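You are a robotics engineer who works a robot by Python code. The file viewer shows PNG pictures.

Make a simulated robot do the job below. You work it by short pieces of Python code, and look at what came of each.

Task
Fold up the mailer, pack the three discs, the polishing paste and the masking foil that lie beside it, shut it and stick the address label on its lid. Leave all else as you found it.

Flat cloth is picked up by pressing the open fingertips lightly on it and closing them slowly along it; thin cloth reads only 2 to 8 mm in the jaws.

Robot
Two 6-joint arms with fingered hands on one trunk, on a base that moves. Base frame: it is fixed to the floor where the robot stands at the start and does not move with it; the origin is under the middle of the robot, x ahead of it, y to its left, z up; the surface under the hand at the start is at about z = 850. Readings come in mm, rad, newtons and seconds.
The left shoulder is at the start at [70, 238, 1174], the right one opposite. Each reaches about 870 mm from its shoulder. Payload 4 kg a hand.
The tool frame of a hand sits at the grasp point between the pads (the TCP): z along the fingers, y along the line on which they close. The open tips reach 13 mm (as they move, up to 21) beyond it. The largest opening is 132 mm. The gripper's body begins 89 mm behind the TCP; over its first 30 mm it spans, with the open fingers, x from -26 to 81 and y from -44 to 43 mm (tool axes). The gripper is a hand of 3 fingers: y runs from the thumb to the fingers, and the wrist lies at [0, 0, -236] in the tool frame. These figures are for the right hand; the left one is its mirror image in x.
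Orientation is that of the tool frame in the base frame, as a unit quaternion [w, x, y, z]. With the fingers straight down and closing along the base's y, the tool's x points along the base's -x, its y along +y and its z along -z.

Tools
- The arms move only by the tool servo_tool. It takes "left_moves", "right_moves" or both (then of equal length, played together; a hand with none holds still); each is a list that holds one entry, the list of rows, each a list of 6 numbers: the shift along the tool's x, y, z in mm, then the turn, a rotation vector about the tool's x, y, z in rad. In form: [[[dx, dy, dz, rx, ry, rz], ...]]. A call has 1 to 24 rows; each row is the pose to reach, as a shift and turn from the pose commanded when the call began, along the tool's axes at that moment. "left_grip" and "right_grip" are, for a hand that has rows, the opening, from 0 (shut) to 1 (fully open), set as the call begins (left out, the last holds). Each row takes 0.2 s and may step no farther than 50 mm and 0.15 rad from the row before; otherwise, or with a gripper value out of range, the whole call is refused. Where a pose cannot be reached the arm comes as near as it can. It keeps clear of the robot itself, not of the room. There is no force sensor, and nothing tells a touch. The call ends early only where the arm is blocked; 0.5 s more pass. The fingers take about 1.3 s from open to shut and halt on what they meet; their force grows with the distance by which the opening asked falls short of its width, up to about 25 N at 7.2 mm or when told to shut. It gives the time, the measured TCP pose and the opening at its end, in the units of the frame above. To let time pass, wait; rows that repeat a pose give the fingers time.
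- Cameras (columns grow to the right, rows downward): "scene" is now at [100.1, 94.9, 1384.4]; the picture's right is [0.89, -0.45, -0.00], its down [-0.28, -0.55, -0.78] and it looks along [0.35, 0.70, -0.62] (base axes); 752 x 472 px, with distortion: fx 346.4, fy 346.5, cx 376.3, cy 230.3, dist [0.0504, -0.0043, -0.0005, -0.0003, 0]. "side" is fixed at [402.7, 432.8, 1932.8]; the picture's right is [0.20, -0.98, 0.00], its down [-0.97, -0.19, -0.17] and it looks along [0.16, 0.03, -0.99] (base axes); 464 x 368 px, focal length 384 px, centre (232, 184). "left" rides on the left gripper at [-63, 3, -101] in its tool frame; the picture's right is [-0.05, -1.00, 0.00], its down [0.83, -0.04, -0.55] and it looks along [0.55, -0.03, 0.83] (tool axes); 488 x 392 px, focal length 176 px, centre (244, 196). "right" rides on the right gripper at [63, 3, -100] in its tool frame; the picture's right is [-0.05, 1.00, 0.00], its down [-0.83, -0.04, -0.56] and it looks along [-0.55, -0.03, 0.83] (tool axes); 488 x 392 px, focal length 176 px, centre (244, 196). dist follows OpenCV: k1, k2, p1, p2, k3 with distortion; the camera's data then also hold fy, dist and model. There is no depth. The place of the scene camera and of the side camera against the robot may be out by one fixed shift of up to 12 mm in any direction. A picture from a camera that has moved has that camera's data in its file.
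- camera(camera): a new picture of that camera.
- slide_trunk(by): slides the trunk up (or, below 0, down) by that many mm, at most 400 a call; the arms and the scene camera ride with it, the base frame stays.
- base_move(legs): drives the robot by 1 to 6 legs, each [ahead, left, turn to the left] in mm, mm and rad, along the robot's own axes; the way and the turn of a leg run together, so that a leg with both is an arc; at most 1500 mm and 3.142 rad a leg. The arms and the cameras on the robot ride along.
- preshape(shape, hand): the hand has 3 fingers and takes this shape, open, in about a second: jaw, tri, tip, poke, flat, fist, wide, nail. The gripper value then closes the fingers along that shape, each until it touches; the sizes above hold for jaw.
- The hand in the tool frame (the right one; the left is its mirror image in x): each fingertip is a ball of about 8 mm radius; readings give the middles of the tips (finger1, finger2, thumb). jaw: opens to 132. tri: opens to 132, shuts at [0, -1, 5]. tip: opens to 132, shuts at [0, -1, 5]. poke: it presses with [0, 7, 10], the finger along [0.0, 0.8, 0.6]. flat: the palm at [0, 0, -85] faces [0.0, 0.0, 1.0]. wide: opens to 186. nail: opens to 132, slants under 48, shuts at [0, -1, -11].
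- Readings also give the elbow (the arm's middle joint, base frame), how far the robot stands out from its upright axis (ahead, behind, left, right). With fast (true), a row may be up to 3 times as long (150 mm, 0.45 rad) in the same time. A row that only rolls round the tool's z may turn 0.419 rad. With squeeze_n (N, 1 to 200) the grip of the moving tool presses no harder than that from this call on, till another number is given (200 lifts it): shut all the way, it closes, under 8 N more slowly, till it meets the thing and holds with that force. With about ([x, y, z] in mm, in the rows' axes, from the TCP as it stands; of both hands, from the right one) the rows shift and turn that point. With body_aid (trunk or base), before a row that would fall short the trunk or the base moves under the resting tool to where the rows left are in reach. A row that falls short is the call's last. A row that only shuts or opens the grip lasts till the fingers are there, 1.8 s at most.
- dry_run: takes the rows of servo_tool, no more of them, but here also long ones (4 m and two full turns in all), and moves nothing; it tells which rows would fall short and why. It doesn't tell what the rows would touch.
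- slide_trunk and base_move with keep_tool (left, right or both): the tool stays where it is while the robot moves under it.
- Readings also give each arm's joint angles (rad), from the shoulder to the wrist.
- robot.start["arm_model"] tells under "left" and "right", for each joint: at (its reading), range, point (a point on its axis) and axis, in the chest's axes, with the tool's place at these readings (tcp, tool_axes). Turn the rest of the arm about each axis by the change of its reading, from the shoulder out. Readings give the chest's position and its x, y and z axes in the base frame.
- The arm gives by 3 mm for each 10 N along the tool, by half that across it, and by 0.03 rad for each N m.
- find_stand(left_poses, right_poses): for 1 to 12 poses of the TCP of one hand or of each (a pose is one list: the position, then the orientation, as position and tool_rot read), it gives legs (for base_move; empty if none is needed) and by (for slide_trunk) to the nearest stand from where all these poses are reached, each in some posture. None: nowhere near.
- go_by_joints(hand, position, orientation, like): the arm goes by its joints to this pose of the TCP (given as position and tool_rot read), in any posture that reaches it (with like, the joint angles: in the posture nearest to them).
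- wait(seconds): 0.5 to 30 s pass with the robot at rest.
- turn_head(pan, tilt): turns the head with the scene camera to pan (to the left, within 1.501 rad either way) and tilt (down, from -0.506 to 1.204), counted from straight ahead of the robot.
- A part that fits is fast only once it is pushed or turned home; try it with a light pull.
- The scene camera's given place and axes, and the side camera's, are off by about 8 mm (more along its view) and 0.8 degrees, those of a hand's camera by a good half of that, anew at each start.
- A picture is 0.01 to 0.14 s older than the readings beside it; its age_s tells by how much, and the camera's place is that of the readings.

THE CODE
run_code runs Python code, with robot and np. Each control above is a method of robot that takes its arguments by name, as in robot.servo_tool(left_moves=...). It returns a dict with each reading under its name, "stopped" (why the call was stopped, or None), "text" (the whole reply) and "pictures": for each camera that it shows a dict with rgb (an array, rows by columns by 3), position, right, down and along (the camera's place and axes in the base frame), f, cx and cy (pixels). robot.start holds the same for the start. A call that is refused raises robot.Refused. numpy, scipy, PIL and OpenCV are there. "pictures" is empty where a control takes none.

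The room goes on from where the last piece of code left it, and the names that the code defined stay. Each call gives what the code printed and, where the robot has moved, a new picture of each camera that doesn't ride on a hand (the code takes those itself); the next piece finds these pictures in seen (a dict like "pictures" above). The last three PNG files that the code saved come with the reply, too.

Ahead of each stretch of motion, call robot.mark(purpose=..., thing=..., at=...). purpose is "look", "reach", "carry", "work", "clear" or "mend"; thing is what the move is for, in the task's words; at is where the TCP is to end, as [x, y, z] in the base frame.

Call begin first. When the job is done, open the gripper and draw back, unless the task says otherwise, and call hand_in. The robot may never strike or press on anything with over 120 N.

Request:
begin()

```text
The code runs in /workdir/runs/start0.
t: 0.0
left_position: [382.9, 407.6, 1132.6]
left_tool_rot: [-0.001, 0.0, 1.0, -0.001]
left_width: 131.8
left_shape: jaw
left_fingertips: [[-12.3, 74.2, 4.8], [12.5, 74.5, 4.4], [-0.3, -75.5, 4.0]]
left_joint angles: [0.134, 2.314, 0.0, 1.958, -0.827, 1.44, -1.286]
left_elbow: [67.7, 471.9, 1393.1]
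right_position: [622.7, 5.0, 1153.1]
right_tool_rot: [0.0, 0.0, 1.0, -0.001]
right_width: 131.9
right_shape: jaw
right_fingertips: [[12.4, 74.2, 5.0], [-11.5, 74.0, 5.6], [0.2, -74.8, 4.2]]
right_joint angles: [1.902, -0.389, 0.0, 0.082, 0.134, -1.957, -1.15]
right_elbow: [340.9, -114.0, 1297.9]
trunk travel left (down, up): [-619.0, 321.0]
robot x, y, heading: [-2.5, 0.5, -0.007]
stands out: [672.0, 235.0, 552.0, 308.0]
chest position: [2.5, 0.3, 1173.0]
chest axes: [[1.0, 0.0, -0.0026], [0.0, 1.0, -0.0015], [0.0026, 0.0015, 1.0]]
head pan, tilt: [1.107, 0.667]
at 0 s; pictures: scene, side
```

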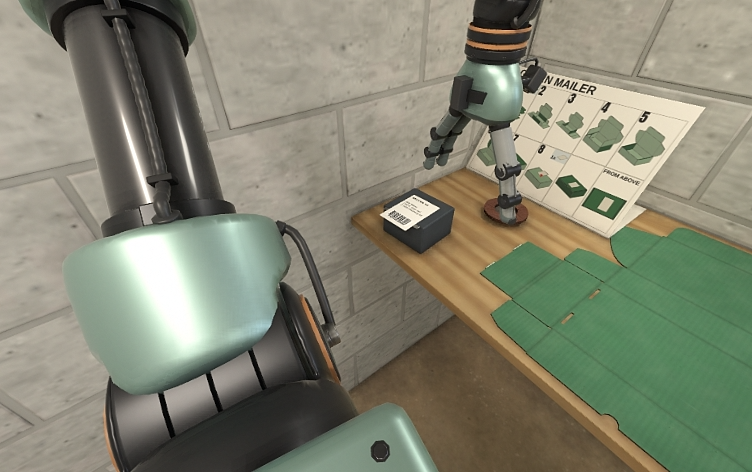

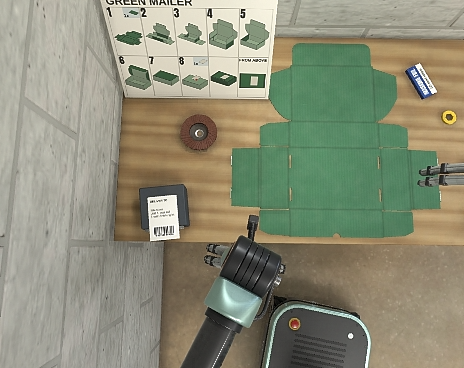

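```python
from PIL import Image
import cv2, os, json
print(os.getcwd())
print({k:(v if k not in('pictures','text') else '...') for k,v in robot.start.items()})
def save(p,name,scale=2,crop=None):
    im=p['rgb']
    if crop is not None:
        x0,y0,x1,y1=crop
        im=im[y0:y1,x0:x1]
    im=cv2.resize(im,None,fx=scale,fy=scale,interpolation=cv2.INTER_CUBIC)
    Image.fromarray(im).save(name)
P0=robot.start['pictures']
for k,p in P0.items():
    print(k,{a:b for a,b in p.items() if a!='rgb'})
save(P0['side'],'side.png',3)
l=robot.camera(camera='left')['pictures']['left']
r=robot.camera(camera='right')['pictures']['right']
save(l,'l.png',2); save(r,'r.png',2)
```

```text
/workdir/runs/start0
{'stopped': None, 'text': '...', 't': 0.0, 'left_position': [382.9, 407.6, 1132.6], 'left_tool_rot': [-0.001, 0.0, 1.0, -0.001], 'left_width': 131.8, 'left_shape': 'jaw', 'left_fingertips': [[-12.3, 74.2, 4.8], [12.5, 74.5, 4.4], [-0.3, -75.5, 4.0]], 'left_joint angles': [0.134, 2.314, 0.0, 1.958, -0.827, 1.44, -1.286], 'left_elbow': [67.7, 471.9, 1393.1], 'right_position': [622.7, 5.0, 1153.1], 'right_tool_rot': [0.0, 0.0, 1.0, -0.001], 'right_width': 131.9, 'right_shape': 'jaw', 'right_fingertips': [[12.4, 74.2, 5.0], [-11.5, 74.0, 5.6], [0.2, -74.8, 4.2]], 'right_joint angles': [1.902, -0.389, 0.0, 0.082, 0.134, -1.957, -1.15], 'right_elbow': [340.9, -114.0, 1297.9], 'trunk travel left (down, up)': [-619.0, 321.0], 'robot x, y, heading': [-2.5, 0.5, -0.007], 'stands out': [672.0, 235.0, 552.0, 308.0], 'chest position': [2.5, 0.3, 1173.0], 'chest axes': [[1.0, 0.0, -0.0026], [0.0, 1.0, -0.0015], [0.0026, 0.0015, 1.0]], 'head pan, tilt': [1.107, 0.667], 'pictures': '...', 'arm_model': {'left': {'at': [0.13491, 2.31448, 0.0, 1.95843, -0.82711, 1.43972, -1.28631], 'range': [[-1.15192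, 2.96706], [-0.40143, 2.56563], [0.0, 0.0], [0.03491, 2.51327], [-2.86234, 2.86234], [-2.00713, 2.00713], [-3.00197, 3.00197]], 'point': [[67.0, 166.1, 0.9], [67.0, 235.9, 1.0], [58.1, 306.6, 65.6], [66.9, 471.5, 220.4], [171.7, 463.8, 227.7], [375.9, 404.1, 200.4], [376.1, 404.2, 145.4]], 'axis': [[0.0, -1.0, -0.0015], [0.9906, -0.0002, 0.137], [0.0, 0.0, 0.0], [0.1008, 0.6781, -0.728], [-0.9521, 0.278, 0.1271], [0.2807, 0.9598, 0.0029], [-0.0042, -0.0018, 1.0]], 'slides': [False, False, False, False, False, False, False], 'tcp': [376.9, 404.6, -35.9], 'tool_axes': [[-1.0, 0.0, -0.0042], [0.0, 1.0, 0.0018], [0.0042, 0.0018, -1.0]]}, 'right': {'at': [1.90258, -0.38903, 0.0, 0.08186, 0.13369, -1.95686, -1.15035], 'range': [[-1.15192, 2.96706], [-0.40143, 2.56563], [0.0, 0.0], [0.03491, 2.51327], [-2.86234, 2.86234], [-2.00713, 2.00713], [-3.00197, 3.00197]], 'point': [[67.0, -169.6, 0.4], [67.0, -239.4, 0.3], [151.0, -203.0, 29.5], [337.3, -118.0, 126.0], [434.5, -79.0, 137.0], [615.6, 2.0, 218.6], [615.8, 2.1, 163.6]], 'axis': [[0.0, -1.0, -0.0015], [0.3281, 0.0014, -0.9446], [0.0, 0.0, 0.0], [0.3582, -0.9255, 0.1231], [0.8443, 0.3774, 0.3805], [0.4081, -0.9129, -0.0001], [0.0038, 0.0019, -1.0]], 'slides': [False, False, False, False, False, False, False], 'tcp': [616.5, 2.4, -17.7], 'tool_axes': [[-1.0, 0.0001, -0.0038], [0.0001, 1.0, 0.0019], [0.0038, 0.0019, -1.0]]}}}
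scene {'position': array([ 100.1,   94.9, 1384.4]), 'right': array([ 0.8941, -0.4479, -0.0016]), 'down': array([-0.2788, -0.5537, -0.7846]), 'along': array([ 0.3505,  0.702 , -0.62  ]), 'f': 346.4, 'cx': 376.3, 'cy': 230.3, 'fy': 346.5, 'dist': array([ 0.0504, -0.0043, -0.0005, -0.0003,  0.    ]), 'model': 'radial', 'age_s': 0.035}
right {'position': array([ 561.1,    9.1, 1253. ]), 'right': array([ 5.210e-02,  9.986e-01, -8.000e-04]), 'down': array([ 0.8315, -0.043 ,  0.5537]), 'along': array([ 0.5529, -0.0295, -0.8326]), 'f': 175.9, 'cx': 244.0, 'cy': 196.0, 'age_s': 0.024}
left {'position': array([ 446. ,  410.2, 1233.7]), 'right': array([ 0.0525, -0.9986,  0.001 ]), 'down': array([-0.8305, -0.0431,  0.5553]), 'along': array([-0.5545, -0.03  , -0.8317]), 'f': 175.9, 'cx': 244.0, 'cy': 196.0, 'age_s': 0.05}
side {'position': array([ 402.7,  432.8, 1932.8]), 'right': array([ 0.1966, -0.9805,  0.    ]), 'down': array([-0.9671, -0.1939, -0.165 ]), 'along': array([ 0.1617,  0.0324, -0.9863]), 'f': 384.2, 'cx': 232.0, 'cy': 184.0, 'age_s': 0.022}
at 0 s; pictures: side.png, l.png, r.png
```

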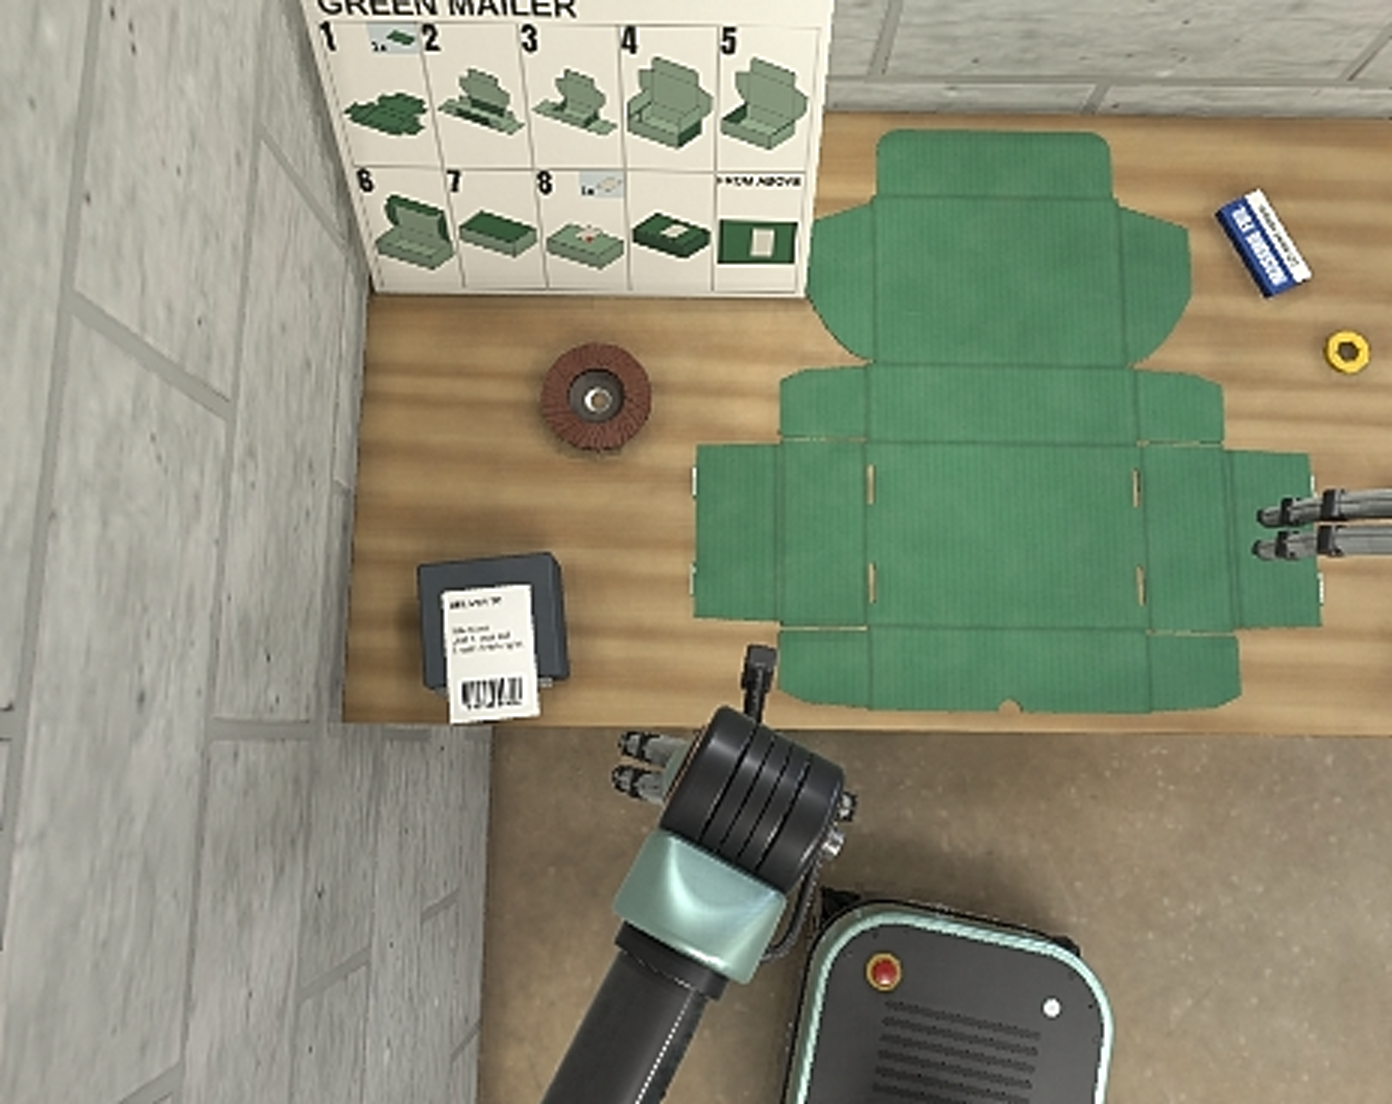

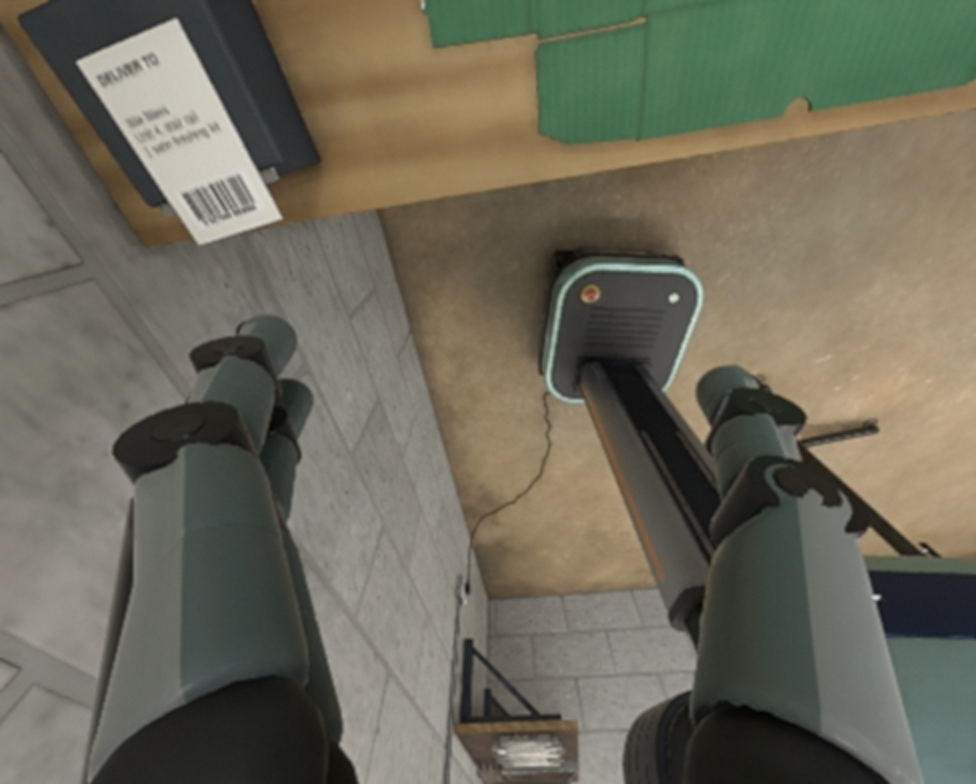

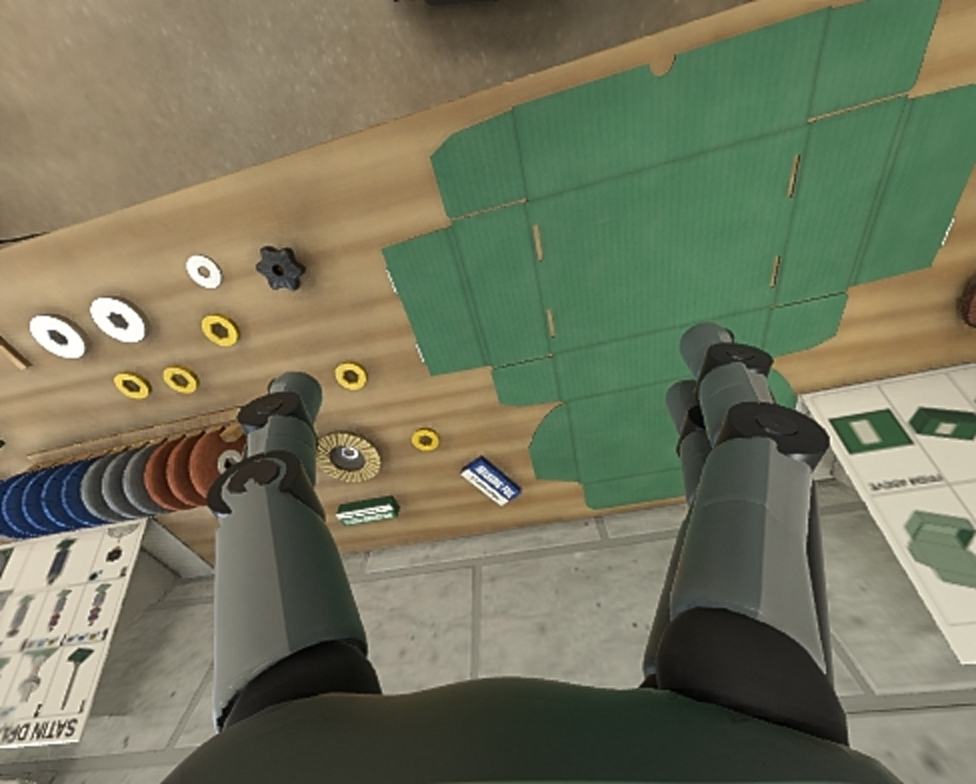

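```python
save(P0['side'],'a.png',8,(100,0,280,102))
save(P0['scene'],'b.png',5,(460,60,720,250))
rr=dict(r); rr['rgb']=r['rgb'][::-1,::-1].copy()
save(rr,'c.png',5,(210,100,488,300))
```

```text
at 0 s; pictures: a.png, b.png, c.png
```

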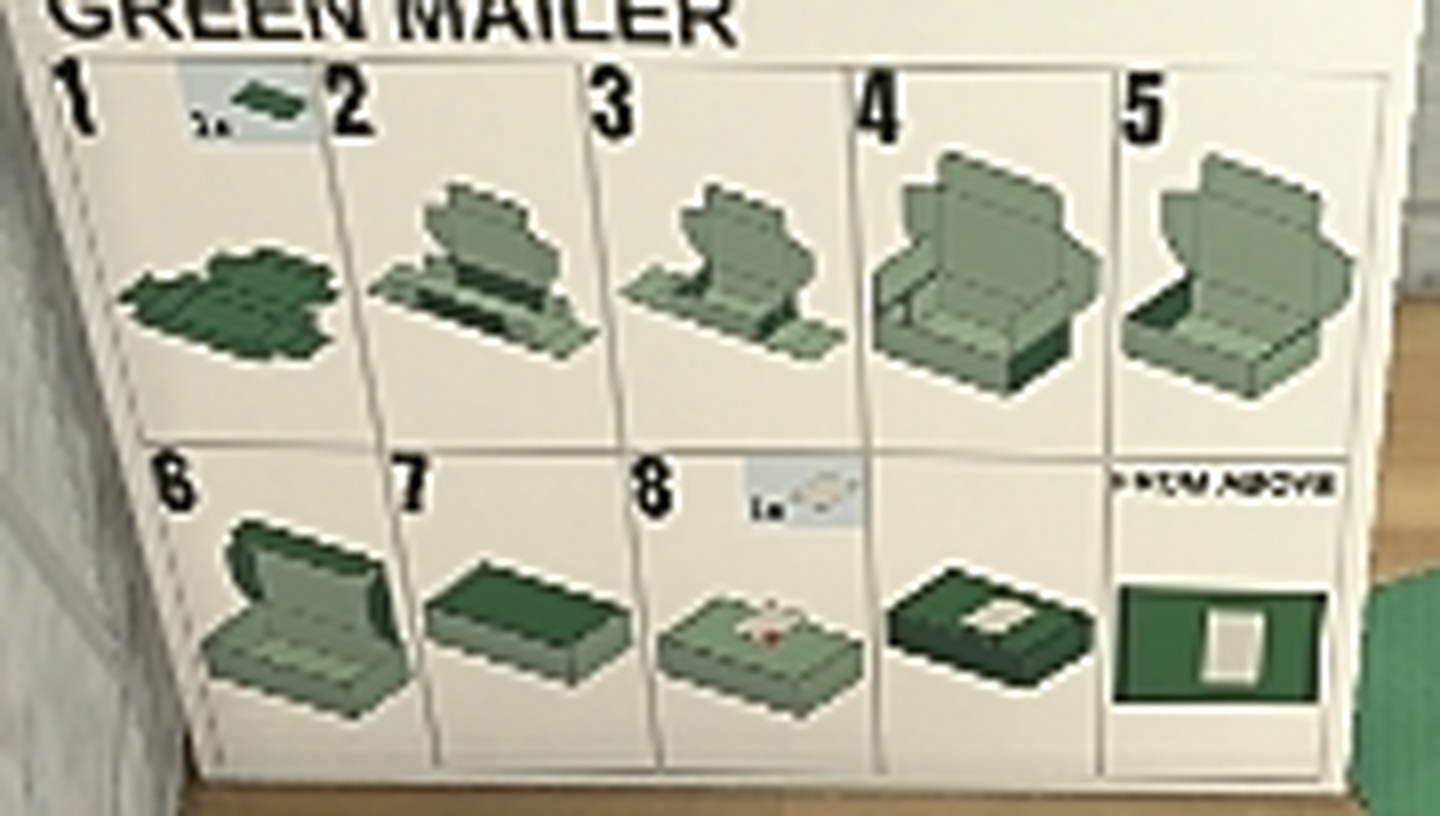

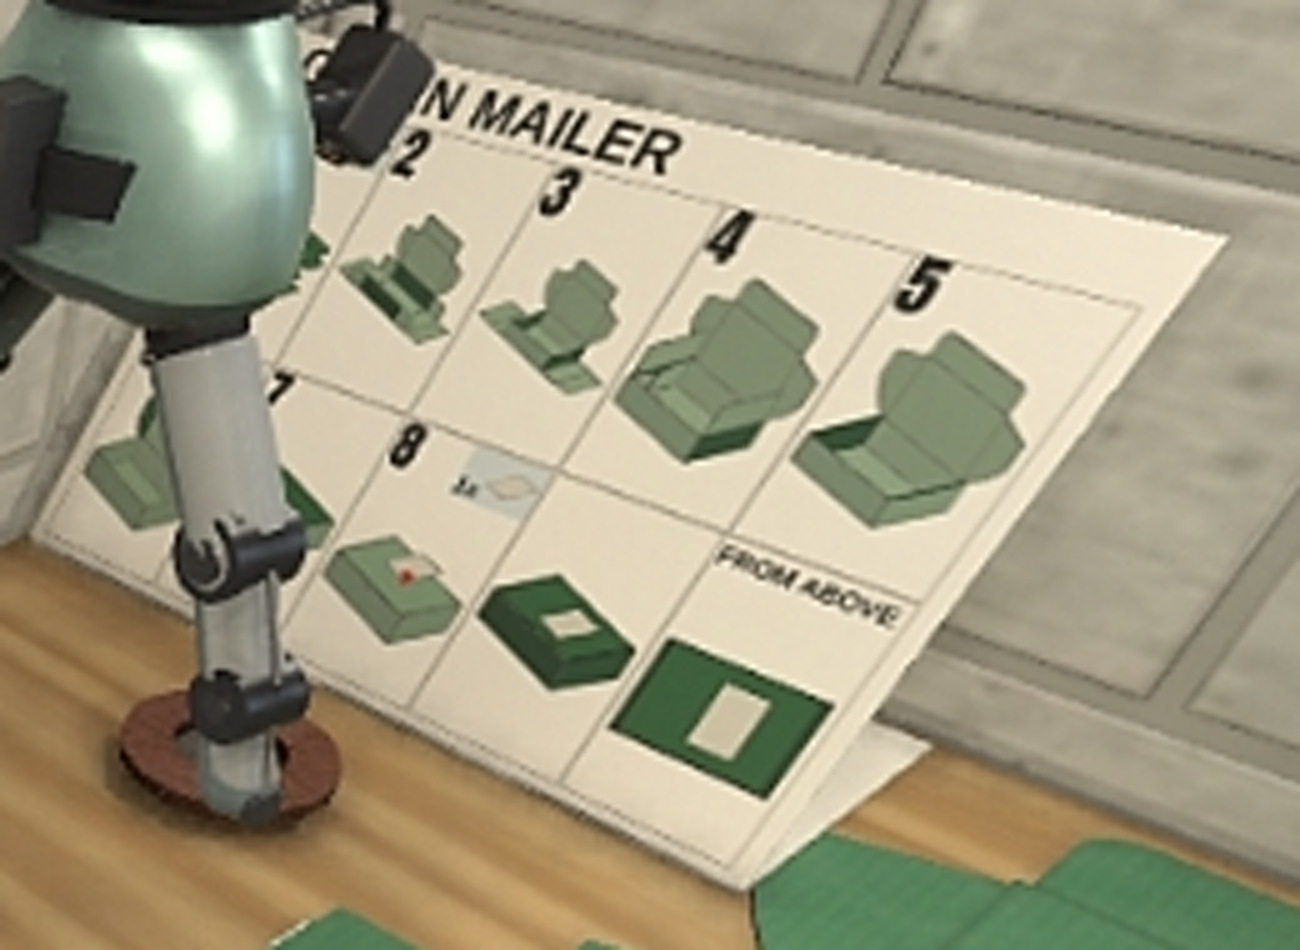

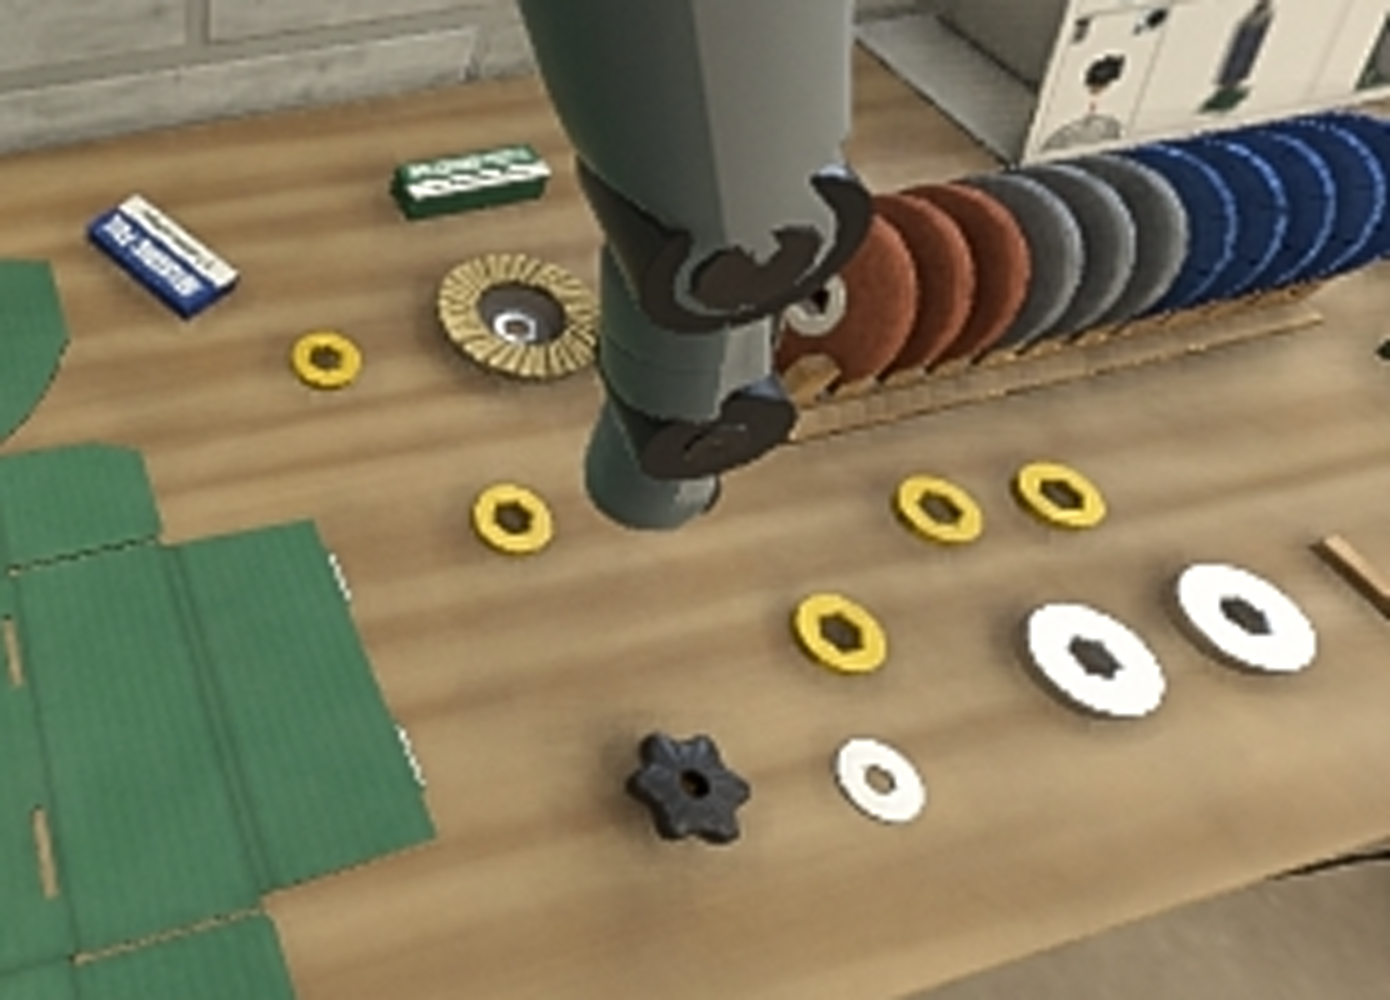

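```python
robot.mark(purpose="look",thing="mailer and the things beside it",at=[622.7,5.0,1153.1])
o=robot.turn_head(pan=0.0,tilt=0.70)
print(o['text'])
s1=robot.camera(camera='scene')['pictures']['scene']
print({a:b for a,b in s1.items() if a!='rgb'})
save(s1,'a.png',2)
```

```text
t: 1.7
left_position: [383.0, 407.8, 1132.3]
left_tool_rot: [-0.001, 0.0, 1.0, -0.001]
left_width: 131.8
left_shape: jaw
left_fingertips: [[-12.3, 74.2, 4.8], [12.5, 74.5, 4.4], [-0.3, -75.5, 4.0]]
left_joint angles: [0.134, 2.313, 0.0, 1.958, -0.827, 1.44, -1.286]
left_elbow: [71.6, 473.1, 1393.1]
right_position: [622.5, 4.9, 1153.3]
right_tool_rot: [-0.001, 0.0, 1.0, -0.001]
right_width: 131.9
right_shape: jaw
right_fingertips: [[12.4, 74.2, 5.0], [-11.5, 74.0, 5.6], [0.2, -74.8, 4.2]]
right_joint angles: [1.895, -0.389, 0.0, 0.096, 0.131, -1.965, -1.15]
right_elbow: [341.7, -115.4, 1294.5]
trunk travel left (down, up): [-619.0, 321.0]
robot x, y, heading: [-2.5, 0.5, -0.007]
stands out: [672.0, 235.0, 552.0, 308.0]
chest position: [2.5, 0.3, 1173.0]
chest axes: [[1.0, 0.0, -0.0026], [0.0, 1.0, -0.0015], [0.0026, 0.0015, 1.0]]
head pan, tilt: [0.003, 0.702]
{'position': array([ 155.7,    2.3, 1380.8]), 'right': array([ 0.0027, -1.    ,  0.0015]), 'down': array([-0.6471, -0.0029, -0.7624]), 'along': array([ 0.7624,  0.0011, -0.6471]), 'f': 346.4, 'cx': 376.3, 'cy': 230.3, 'fy': 346.5, 'dist': array([ 0.0504, -0.0043, -0.0005, -0.0003,  0.    ]), 'model': 'radial', 'age_s': 0.036}
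at 2 s; pictures: scene, side, a.png
```

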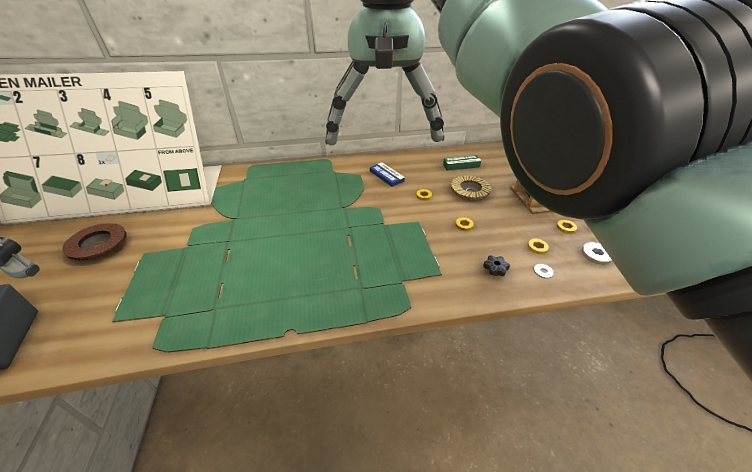

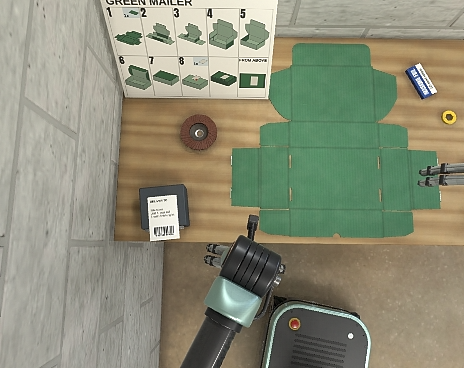

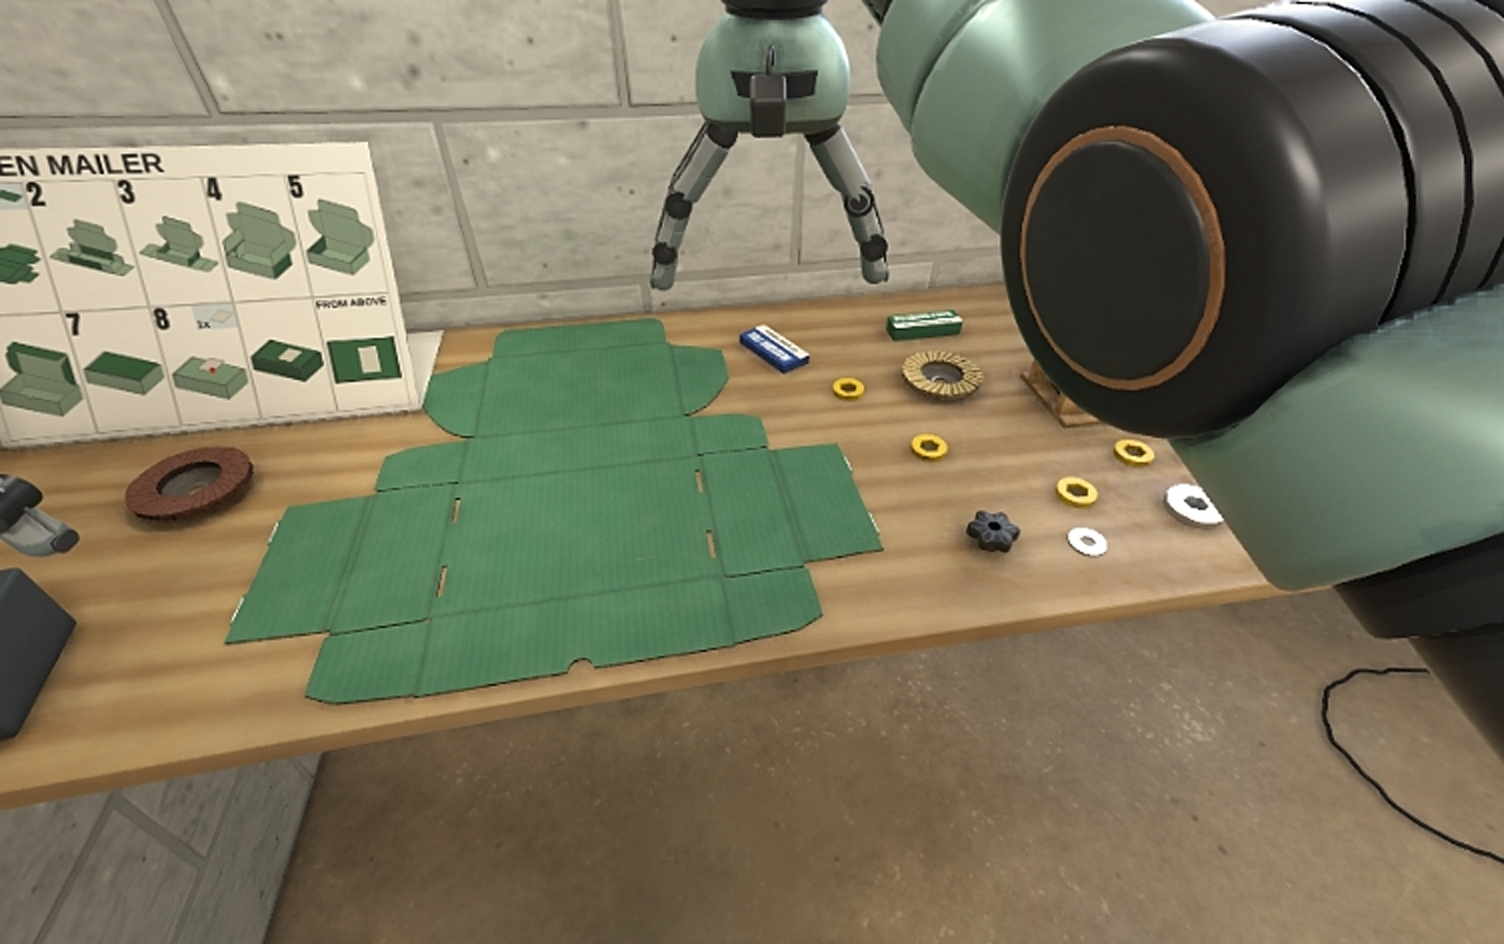

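```python
def tile(ims,name):
    h=max(i.shape[0] for i in ims)
    out=np.hstack([np.pad(i,((0,h-i.shape[0]),(0,4),(0,0))) for i in ims])
    Image.fromarray(out).save(name)
def cr(p,crop,scale):
    x0,y0,x1,y1=crop
    return cv2.resize(p['rgb'][y0:y1,x0:x1],None,fx=scale,fy=scale,interpolation=cv2.INTER_CUBIC)
tile([cr(s1,(50,210,140,280),8),cr(s1,(430,145,520,215),8)],'a.png')
tile([cr(P0['side'],(165,100,235,170),9),cr(P0['scene'],(470,180,545,245),9)],'b.png')
save(s1,'c.png',6,(0,65,230,230))
```

```text
at 2 s; pictures: a.png, b.png, c.png
```

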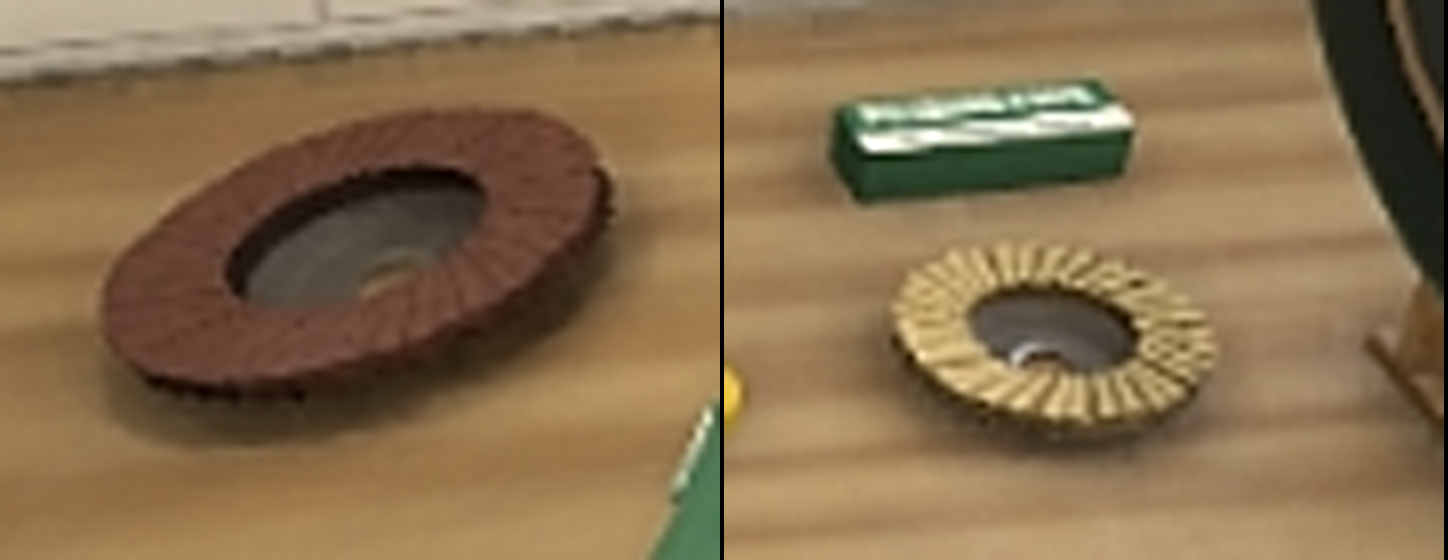

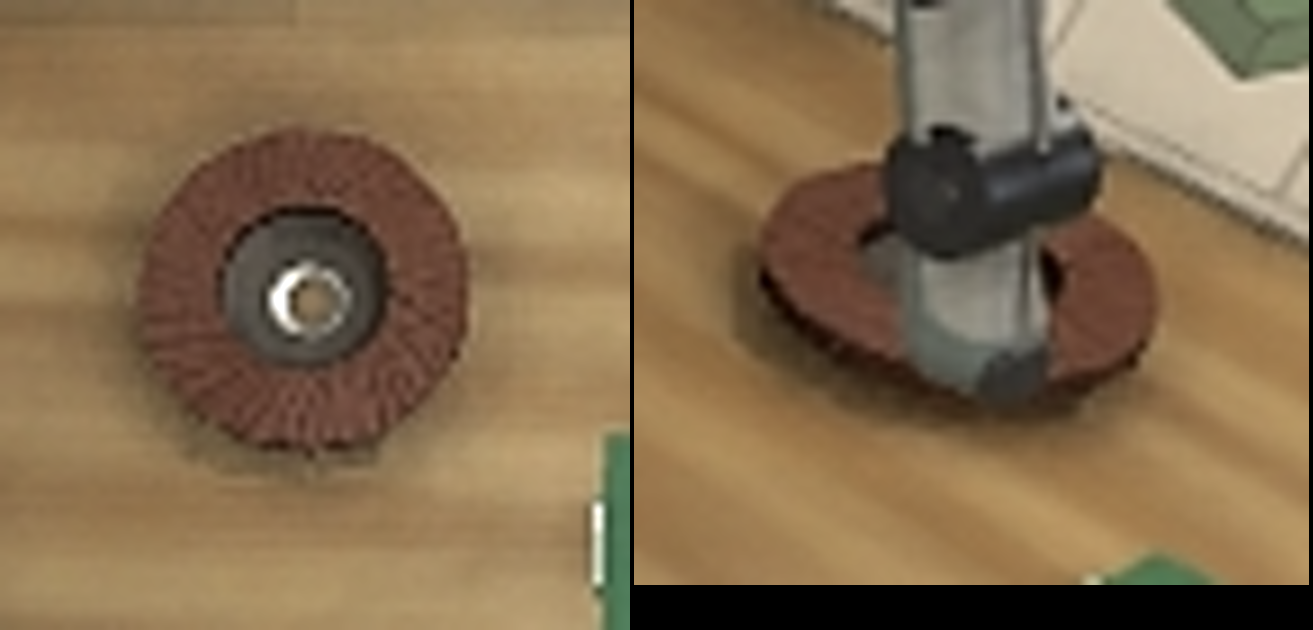

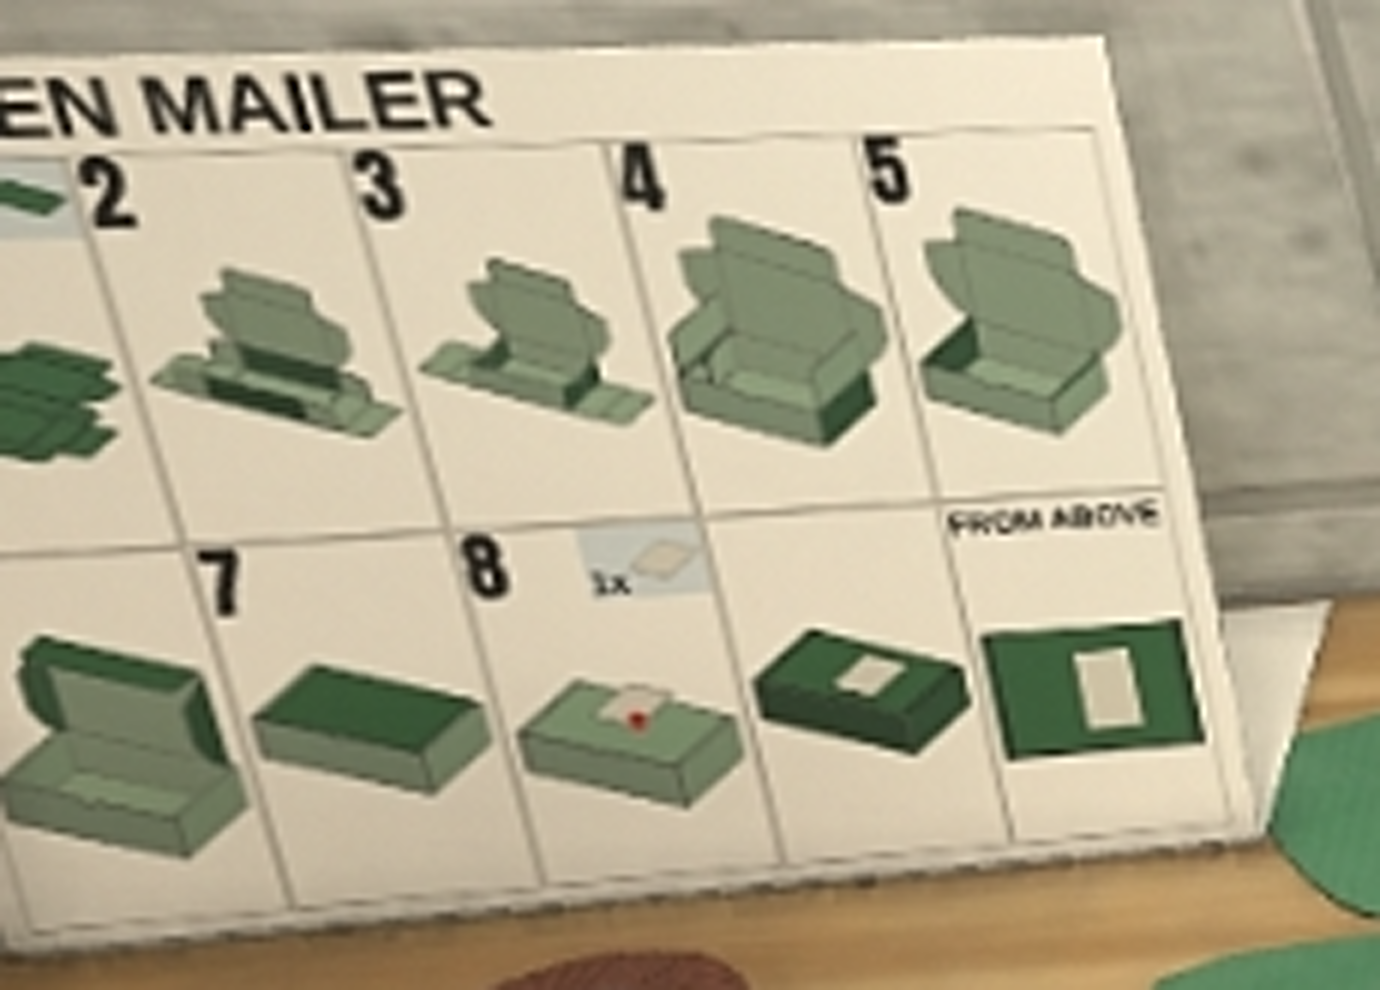

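```python
from scipy.spatial.transform import Rotation as Rot
def proj(p,X):
    X=np.asarray(X,float); d=X-p['position']
    x=d@p['right']; y=d@p['down']; z=d@p['along']
    x=x/z; y=y/z
    if 'dist' in p:
        k1,k2,p1,p2,k3=p['dist']; r2=x*x+y*y
        f=1+k1*r2+k2*r2*r2+k3*r2**3
        x,y=x*f+2*p1*x*y+p2*(r2+2*x*x), y*f+p1*(r2+2*y*y)+2*p2*x*y
        z=np.where(r2>3,-1,z)
    u=p['f']*x+p['cx']; v=p.get('fy',p['f'])*y+p['cy']
    u=np.where(z>0,u,-9999); v=np.where(z>0,v,-9999)
    return np.stack([u,v],-1)
def ray(p,u,v):
    x=(u-p['cx'])/p['f']; y=(v-p['cy'])/p.get('fy',p['f'])
    if 'dist' in p:
        x,y=cv2.undistortPoints(np.array([[[x,y]]],float),np.eye(3),np.array(p['dist']))[0,0]
    d=p['right']*x+p['down']*y+p['along']
    return d/np.linalg.norm(d)
def onz(p,u,v,z=850):
    d=ray(p,u,v); return p['position']+d*(z-p['position'][2])/d[2]
def ortho(p,z=850,xr=(200,1300),yr=(-900,900),s=1.0):
    xs=np.arange(xr[1],xr[0],-s); ys=np.arange(yr[1],yr[0],-s)
    Y,X=np.meshgrid(ys,xs)
    uv=proj(p,np.stack([X,Y,np.full_like(X,z,dtype=float)],-1)).astype(np.float32)
    return cv2.remap(p['rgb'],uv[...,0],uv[...,1],cv2.INTER_CUBIC)
for n,p in (('a',s1),('b',r),('c',P0['side'])):
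    Image.fromarray(ortho(p,xr=(200,1300),yr=(-1100,900),s=1.4)).save(n+'.png')
```

```text
at 2 s; pictures: a.png, b.png, c.png
```

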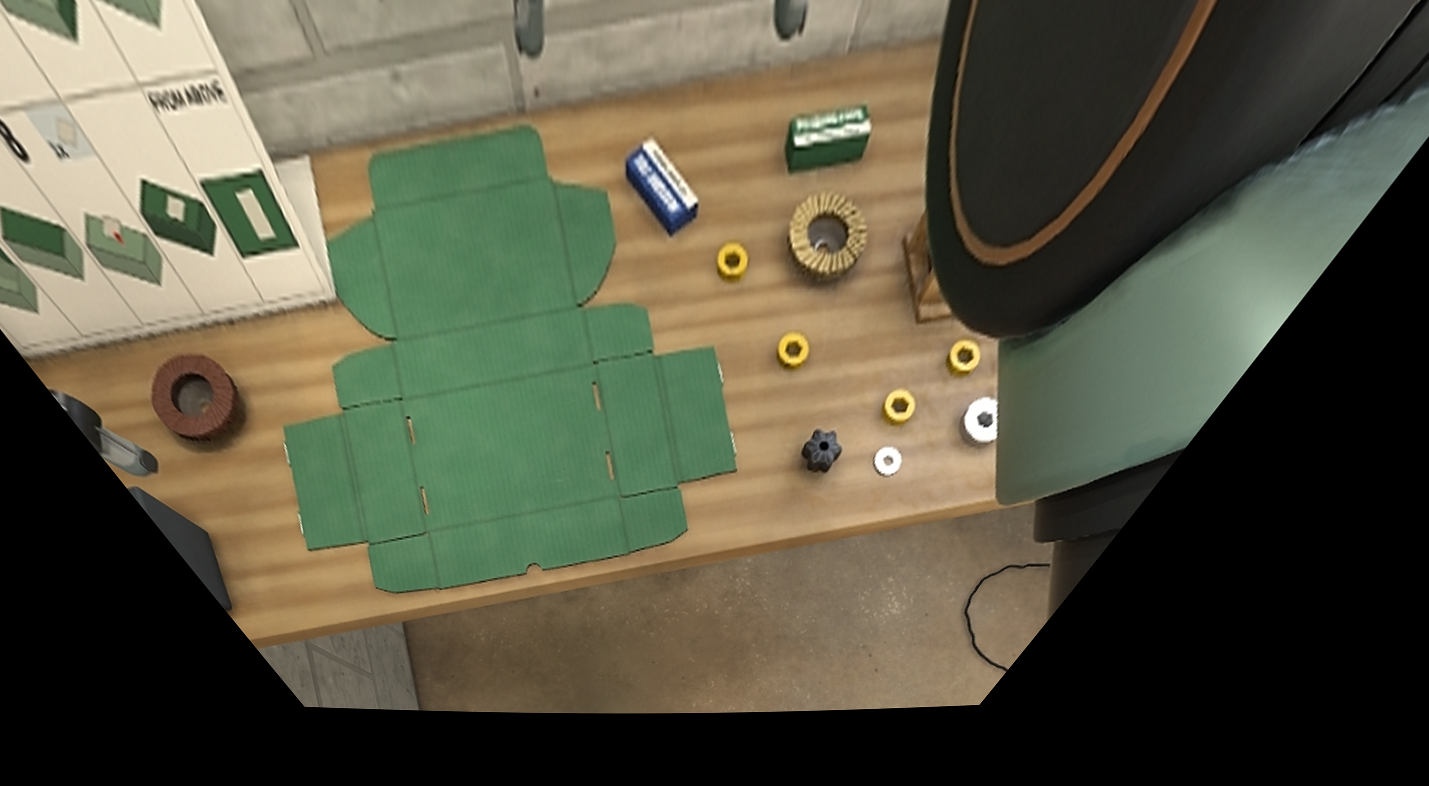

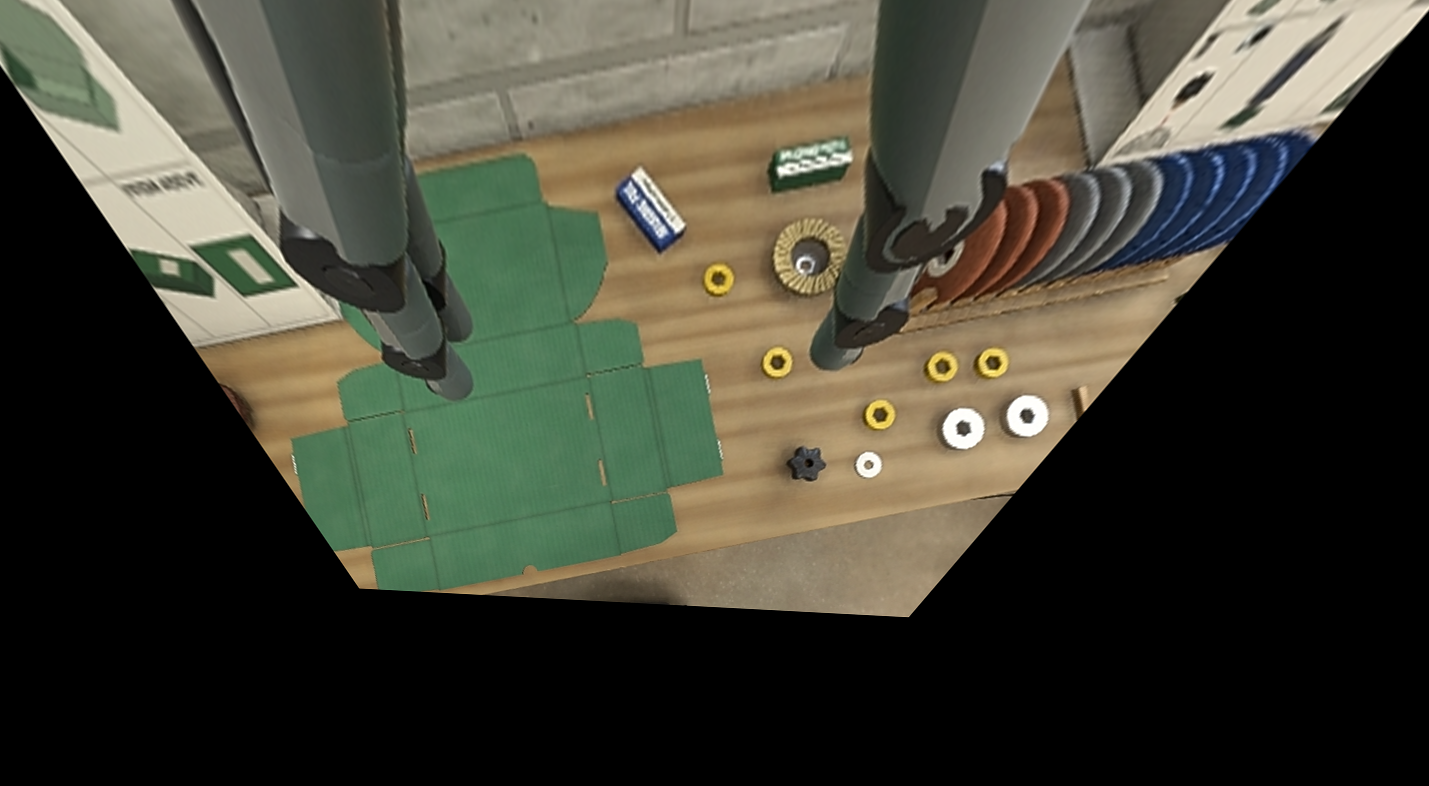

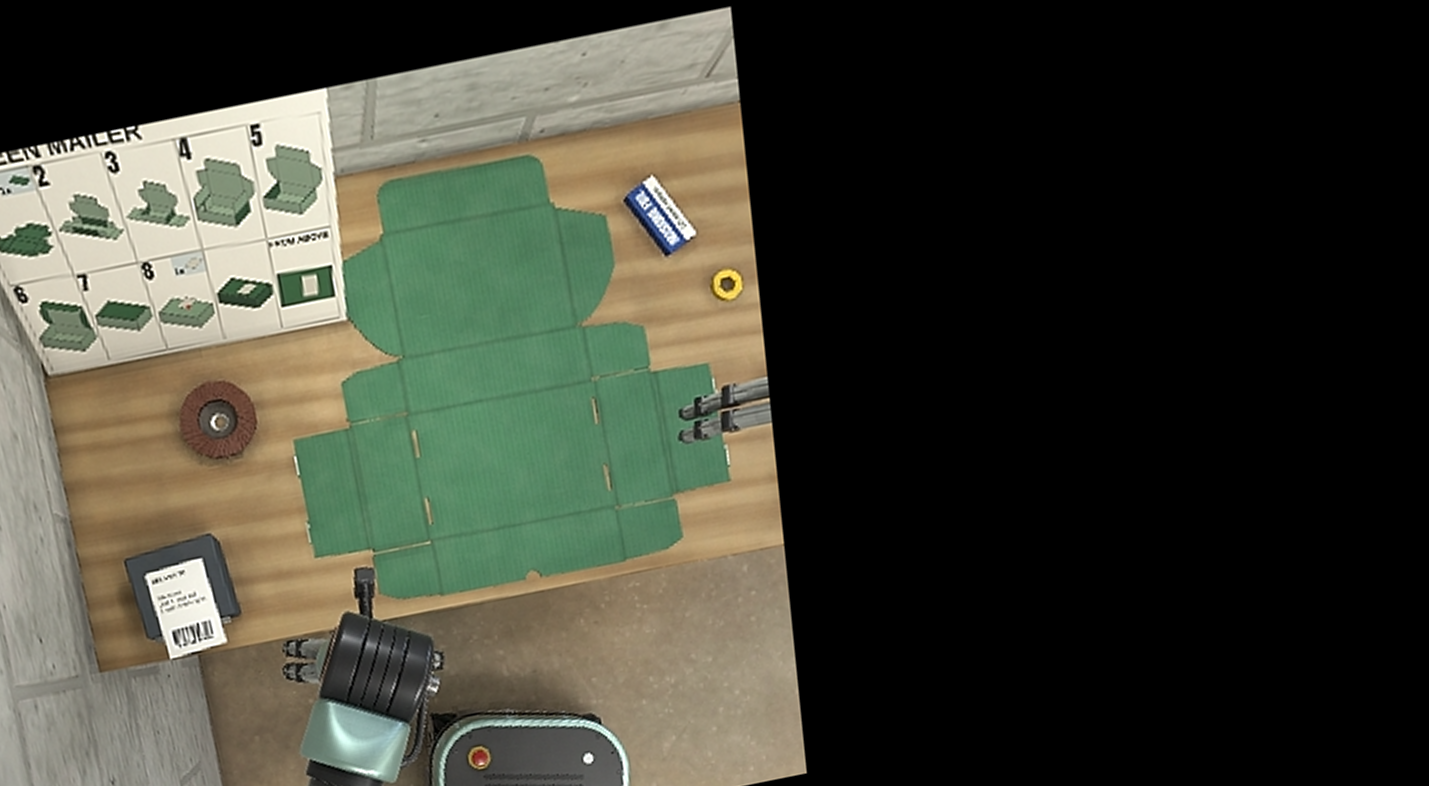

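```python
def orthoF(p,c,ang,z=850,ur=(-250,500),vr=(-380,380),s=0.6,grid=True,step=50):
    # frame: X' away (up in the picture), Y' left
    xs=np.arange(ur[1],ur[0],-s); ys=np.arange(vr[1],vr[0],-s)
    Y,X=np.meshgrid(ys,xs)
    ca,sa=np.cos(ang),np.sin(ang)
    W=np.stack([c[0]+ca*X-sa*Y,c[1]+sa*X+ca*Y,np.full_like(X,z,dtype=float)],-1)
    uv=proj(p,W).astype(np.float32)
    im=cv2.remap(p['rgb'],uv[...,0],uv[...,1],cv2.INTER_CUBIC)
    if grid:
        ov=im.copy()
        for x in range(int(np.ceil(ur[0]/step))*step,int(ur[1]),step):
            i=int(round((ur[1]-x)/s)); cv2.line(ov,(0,i),(im.shape[1],i),(255,255,255),1); cv2.putText(im,str(x),(2,i-2),0,0.45,(255,255,0),1);cv2.putText(ov,str(x),(2,i-2),0,0.45,(255,255,0),1)
        for y in range(int(np.ceil(vr[0]/step))*step,int(vr[1]),step):
            j=int(round((vr[1]-y)/s)); cv2.line(ov,(j,0),(j,im.shape[0]),(255,255,255),1); cv2.putText(im,str(y),(j+2,12),0,0.45,(255,255,0),1);cv2.putText(ov,str(y),(j+2,12),0,0.45,(255,255,0),1)
        im=cv2.addWeighted(im,0.75,ov,0.25,0)
    return im
c0=(660,188); a0=np.radians(10.8)
for n,p in (('a',s1),('b',r),('c',P0['side'])):
    Image.fromarray(orthoF(p,c0,a0,ur=(-220,470),vr=(-350,350),s=0.6)).save(n+'.png')
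```

```text
at 2 s; pictures: a.png, b.png, c.png
```

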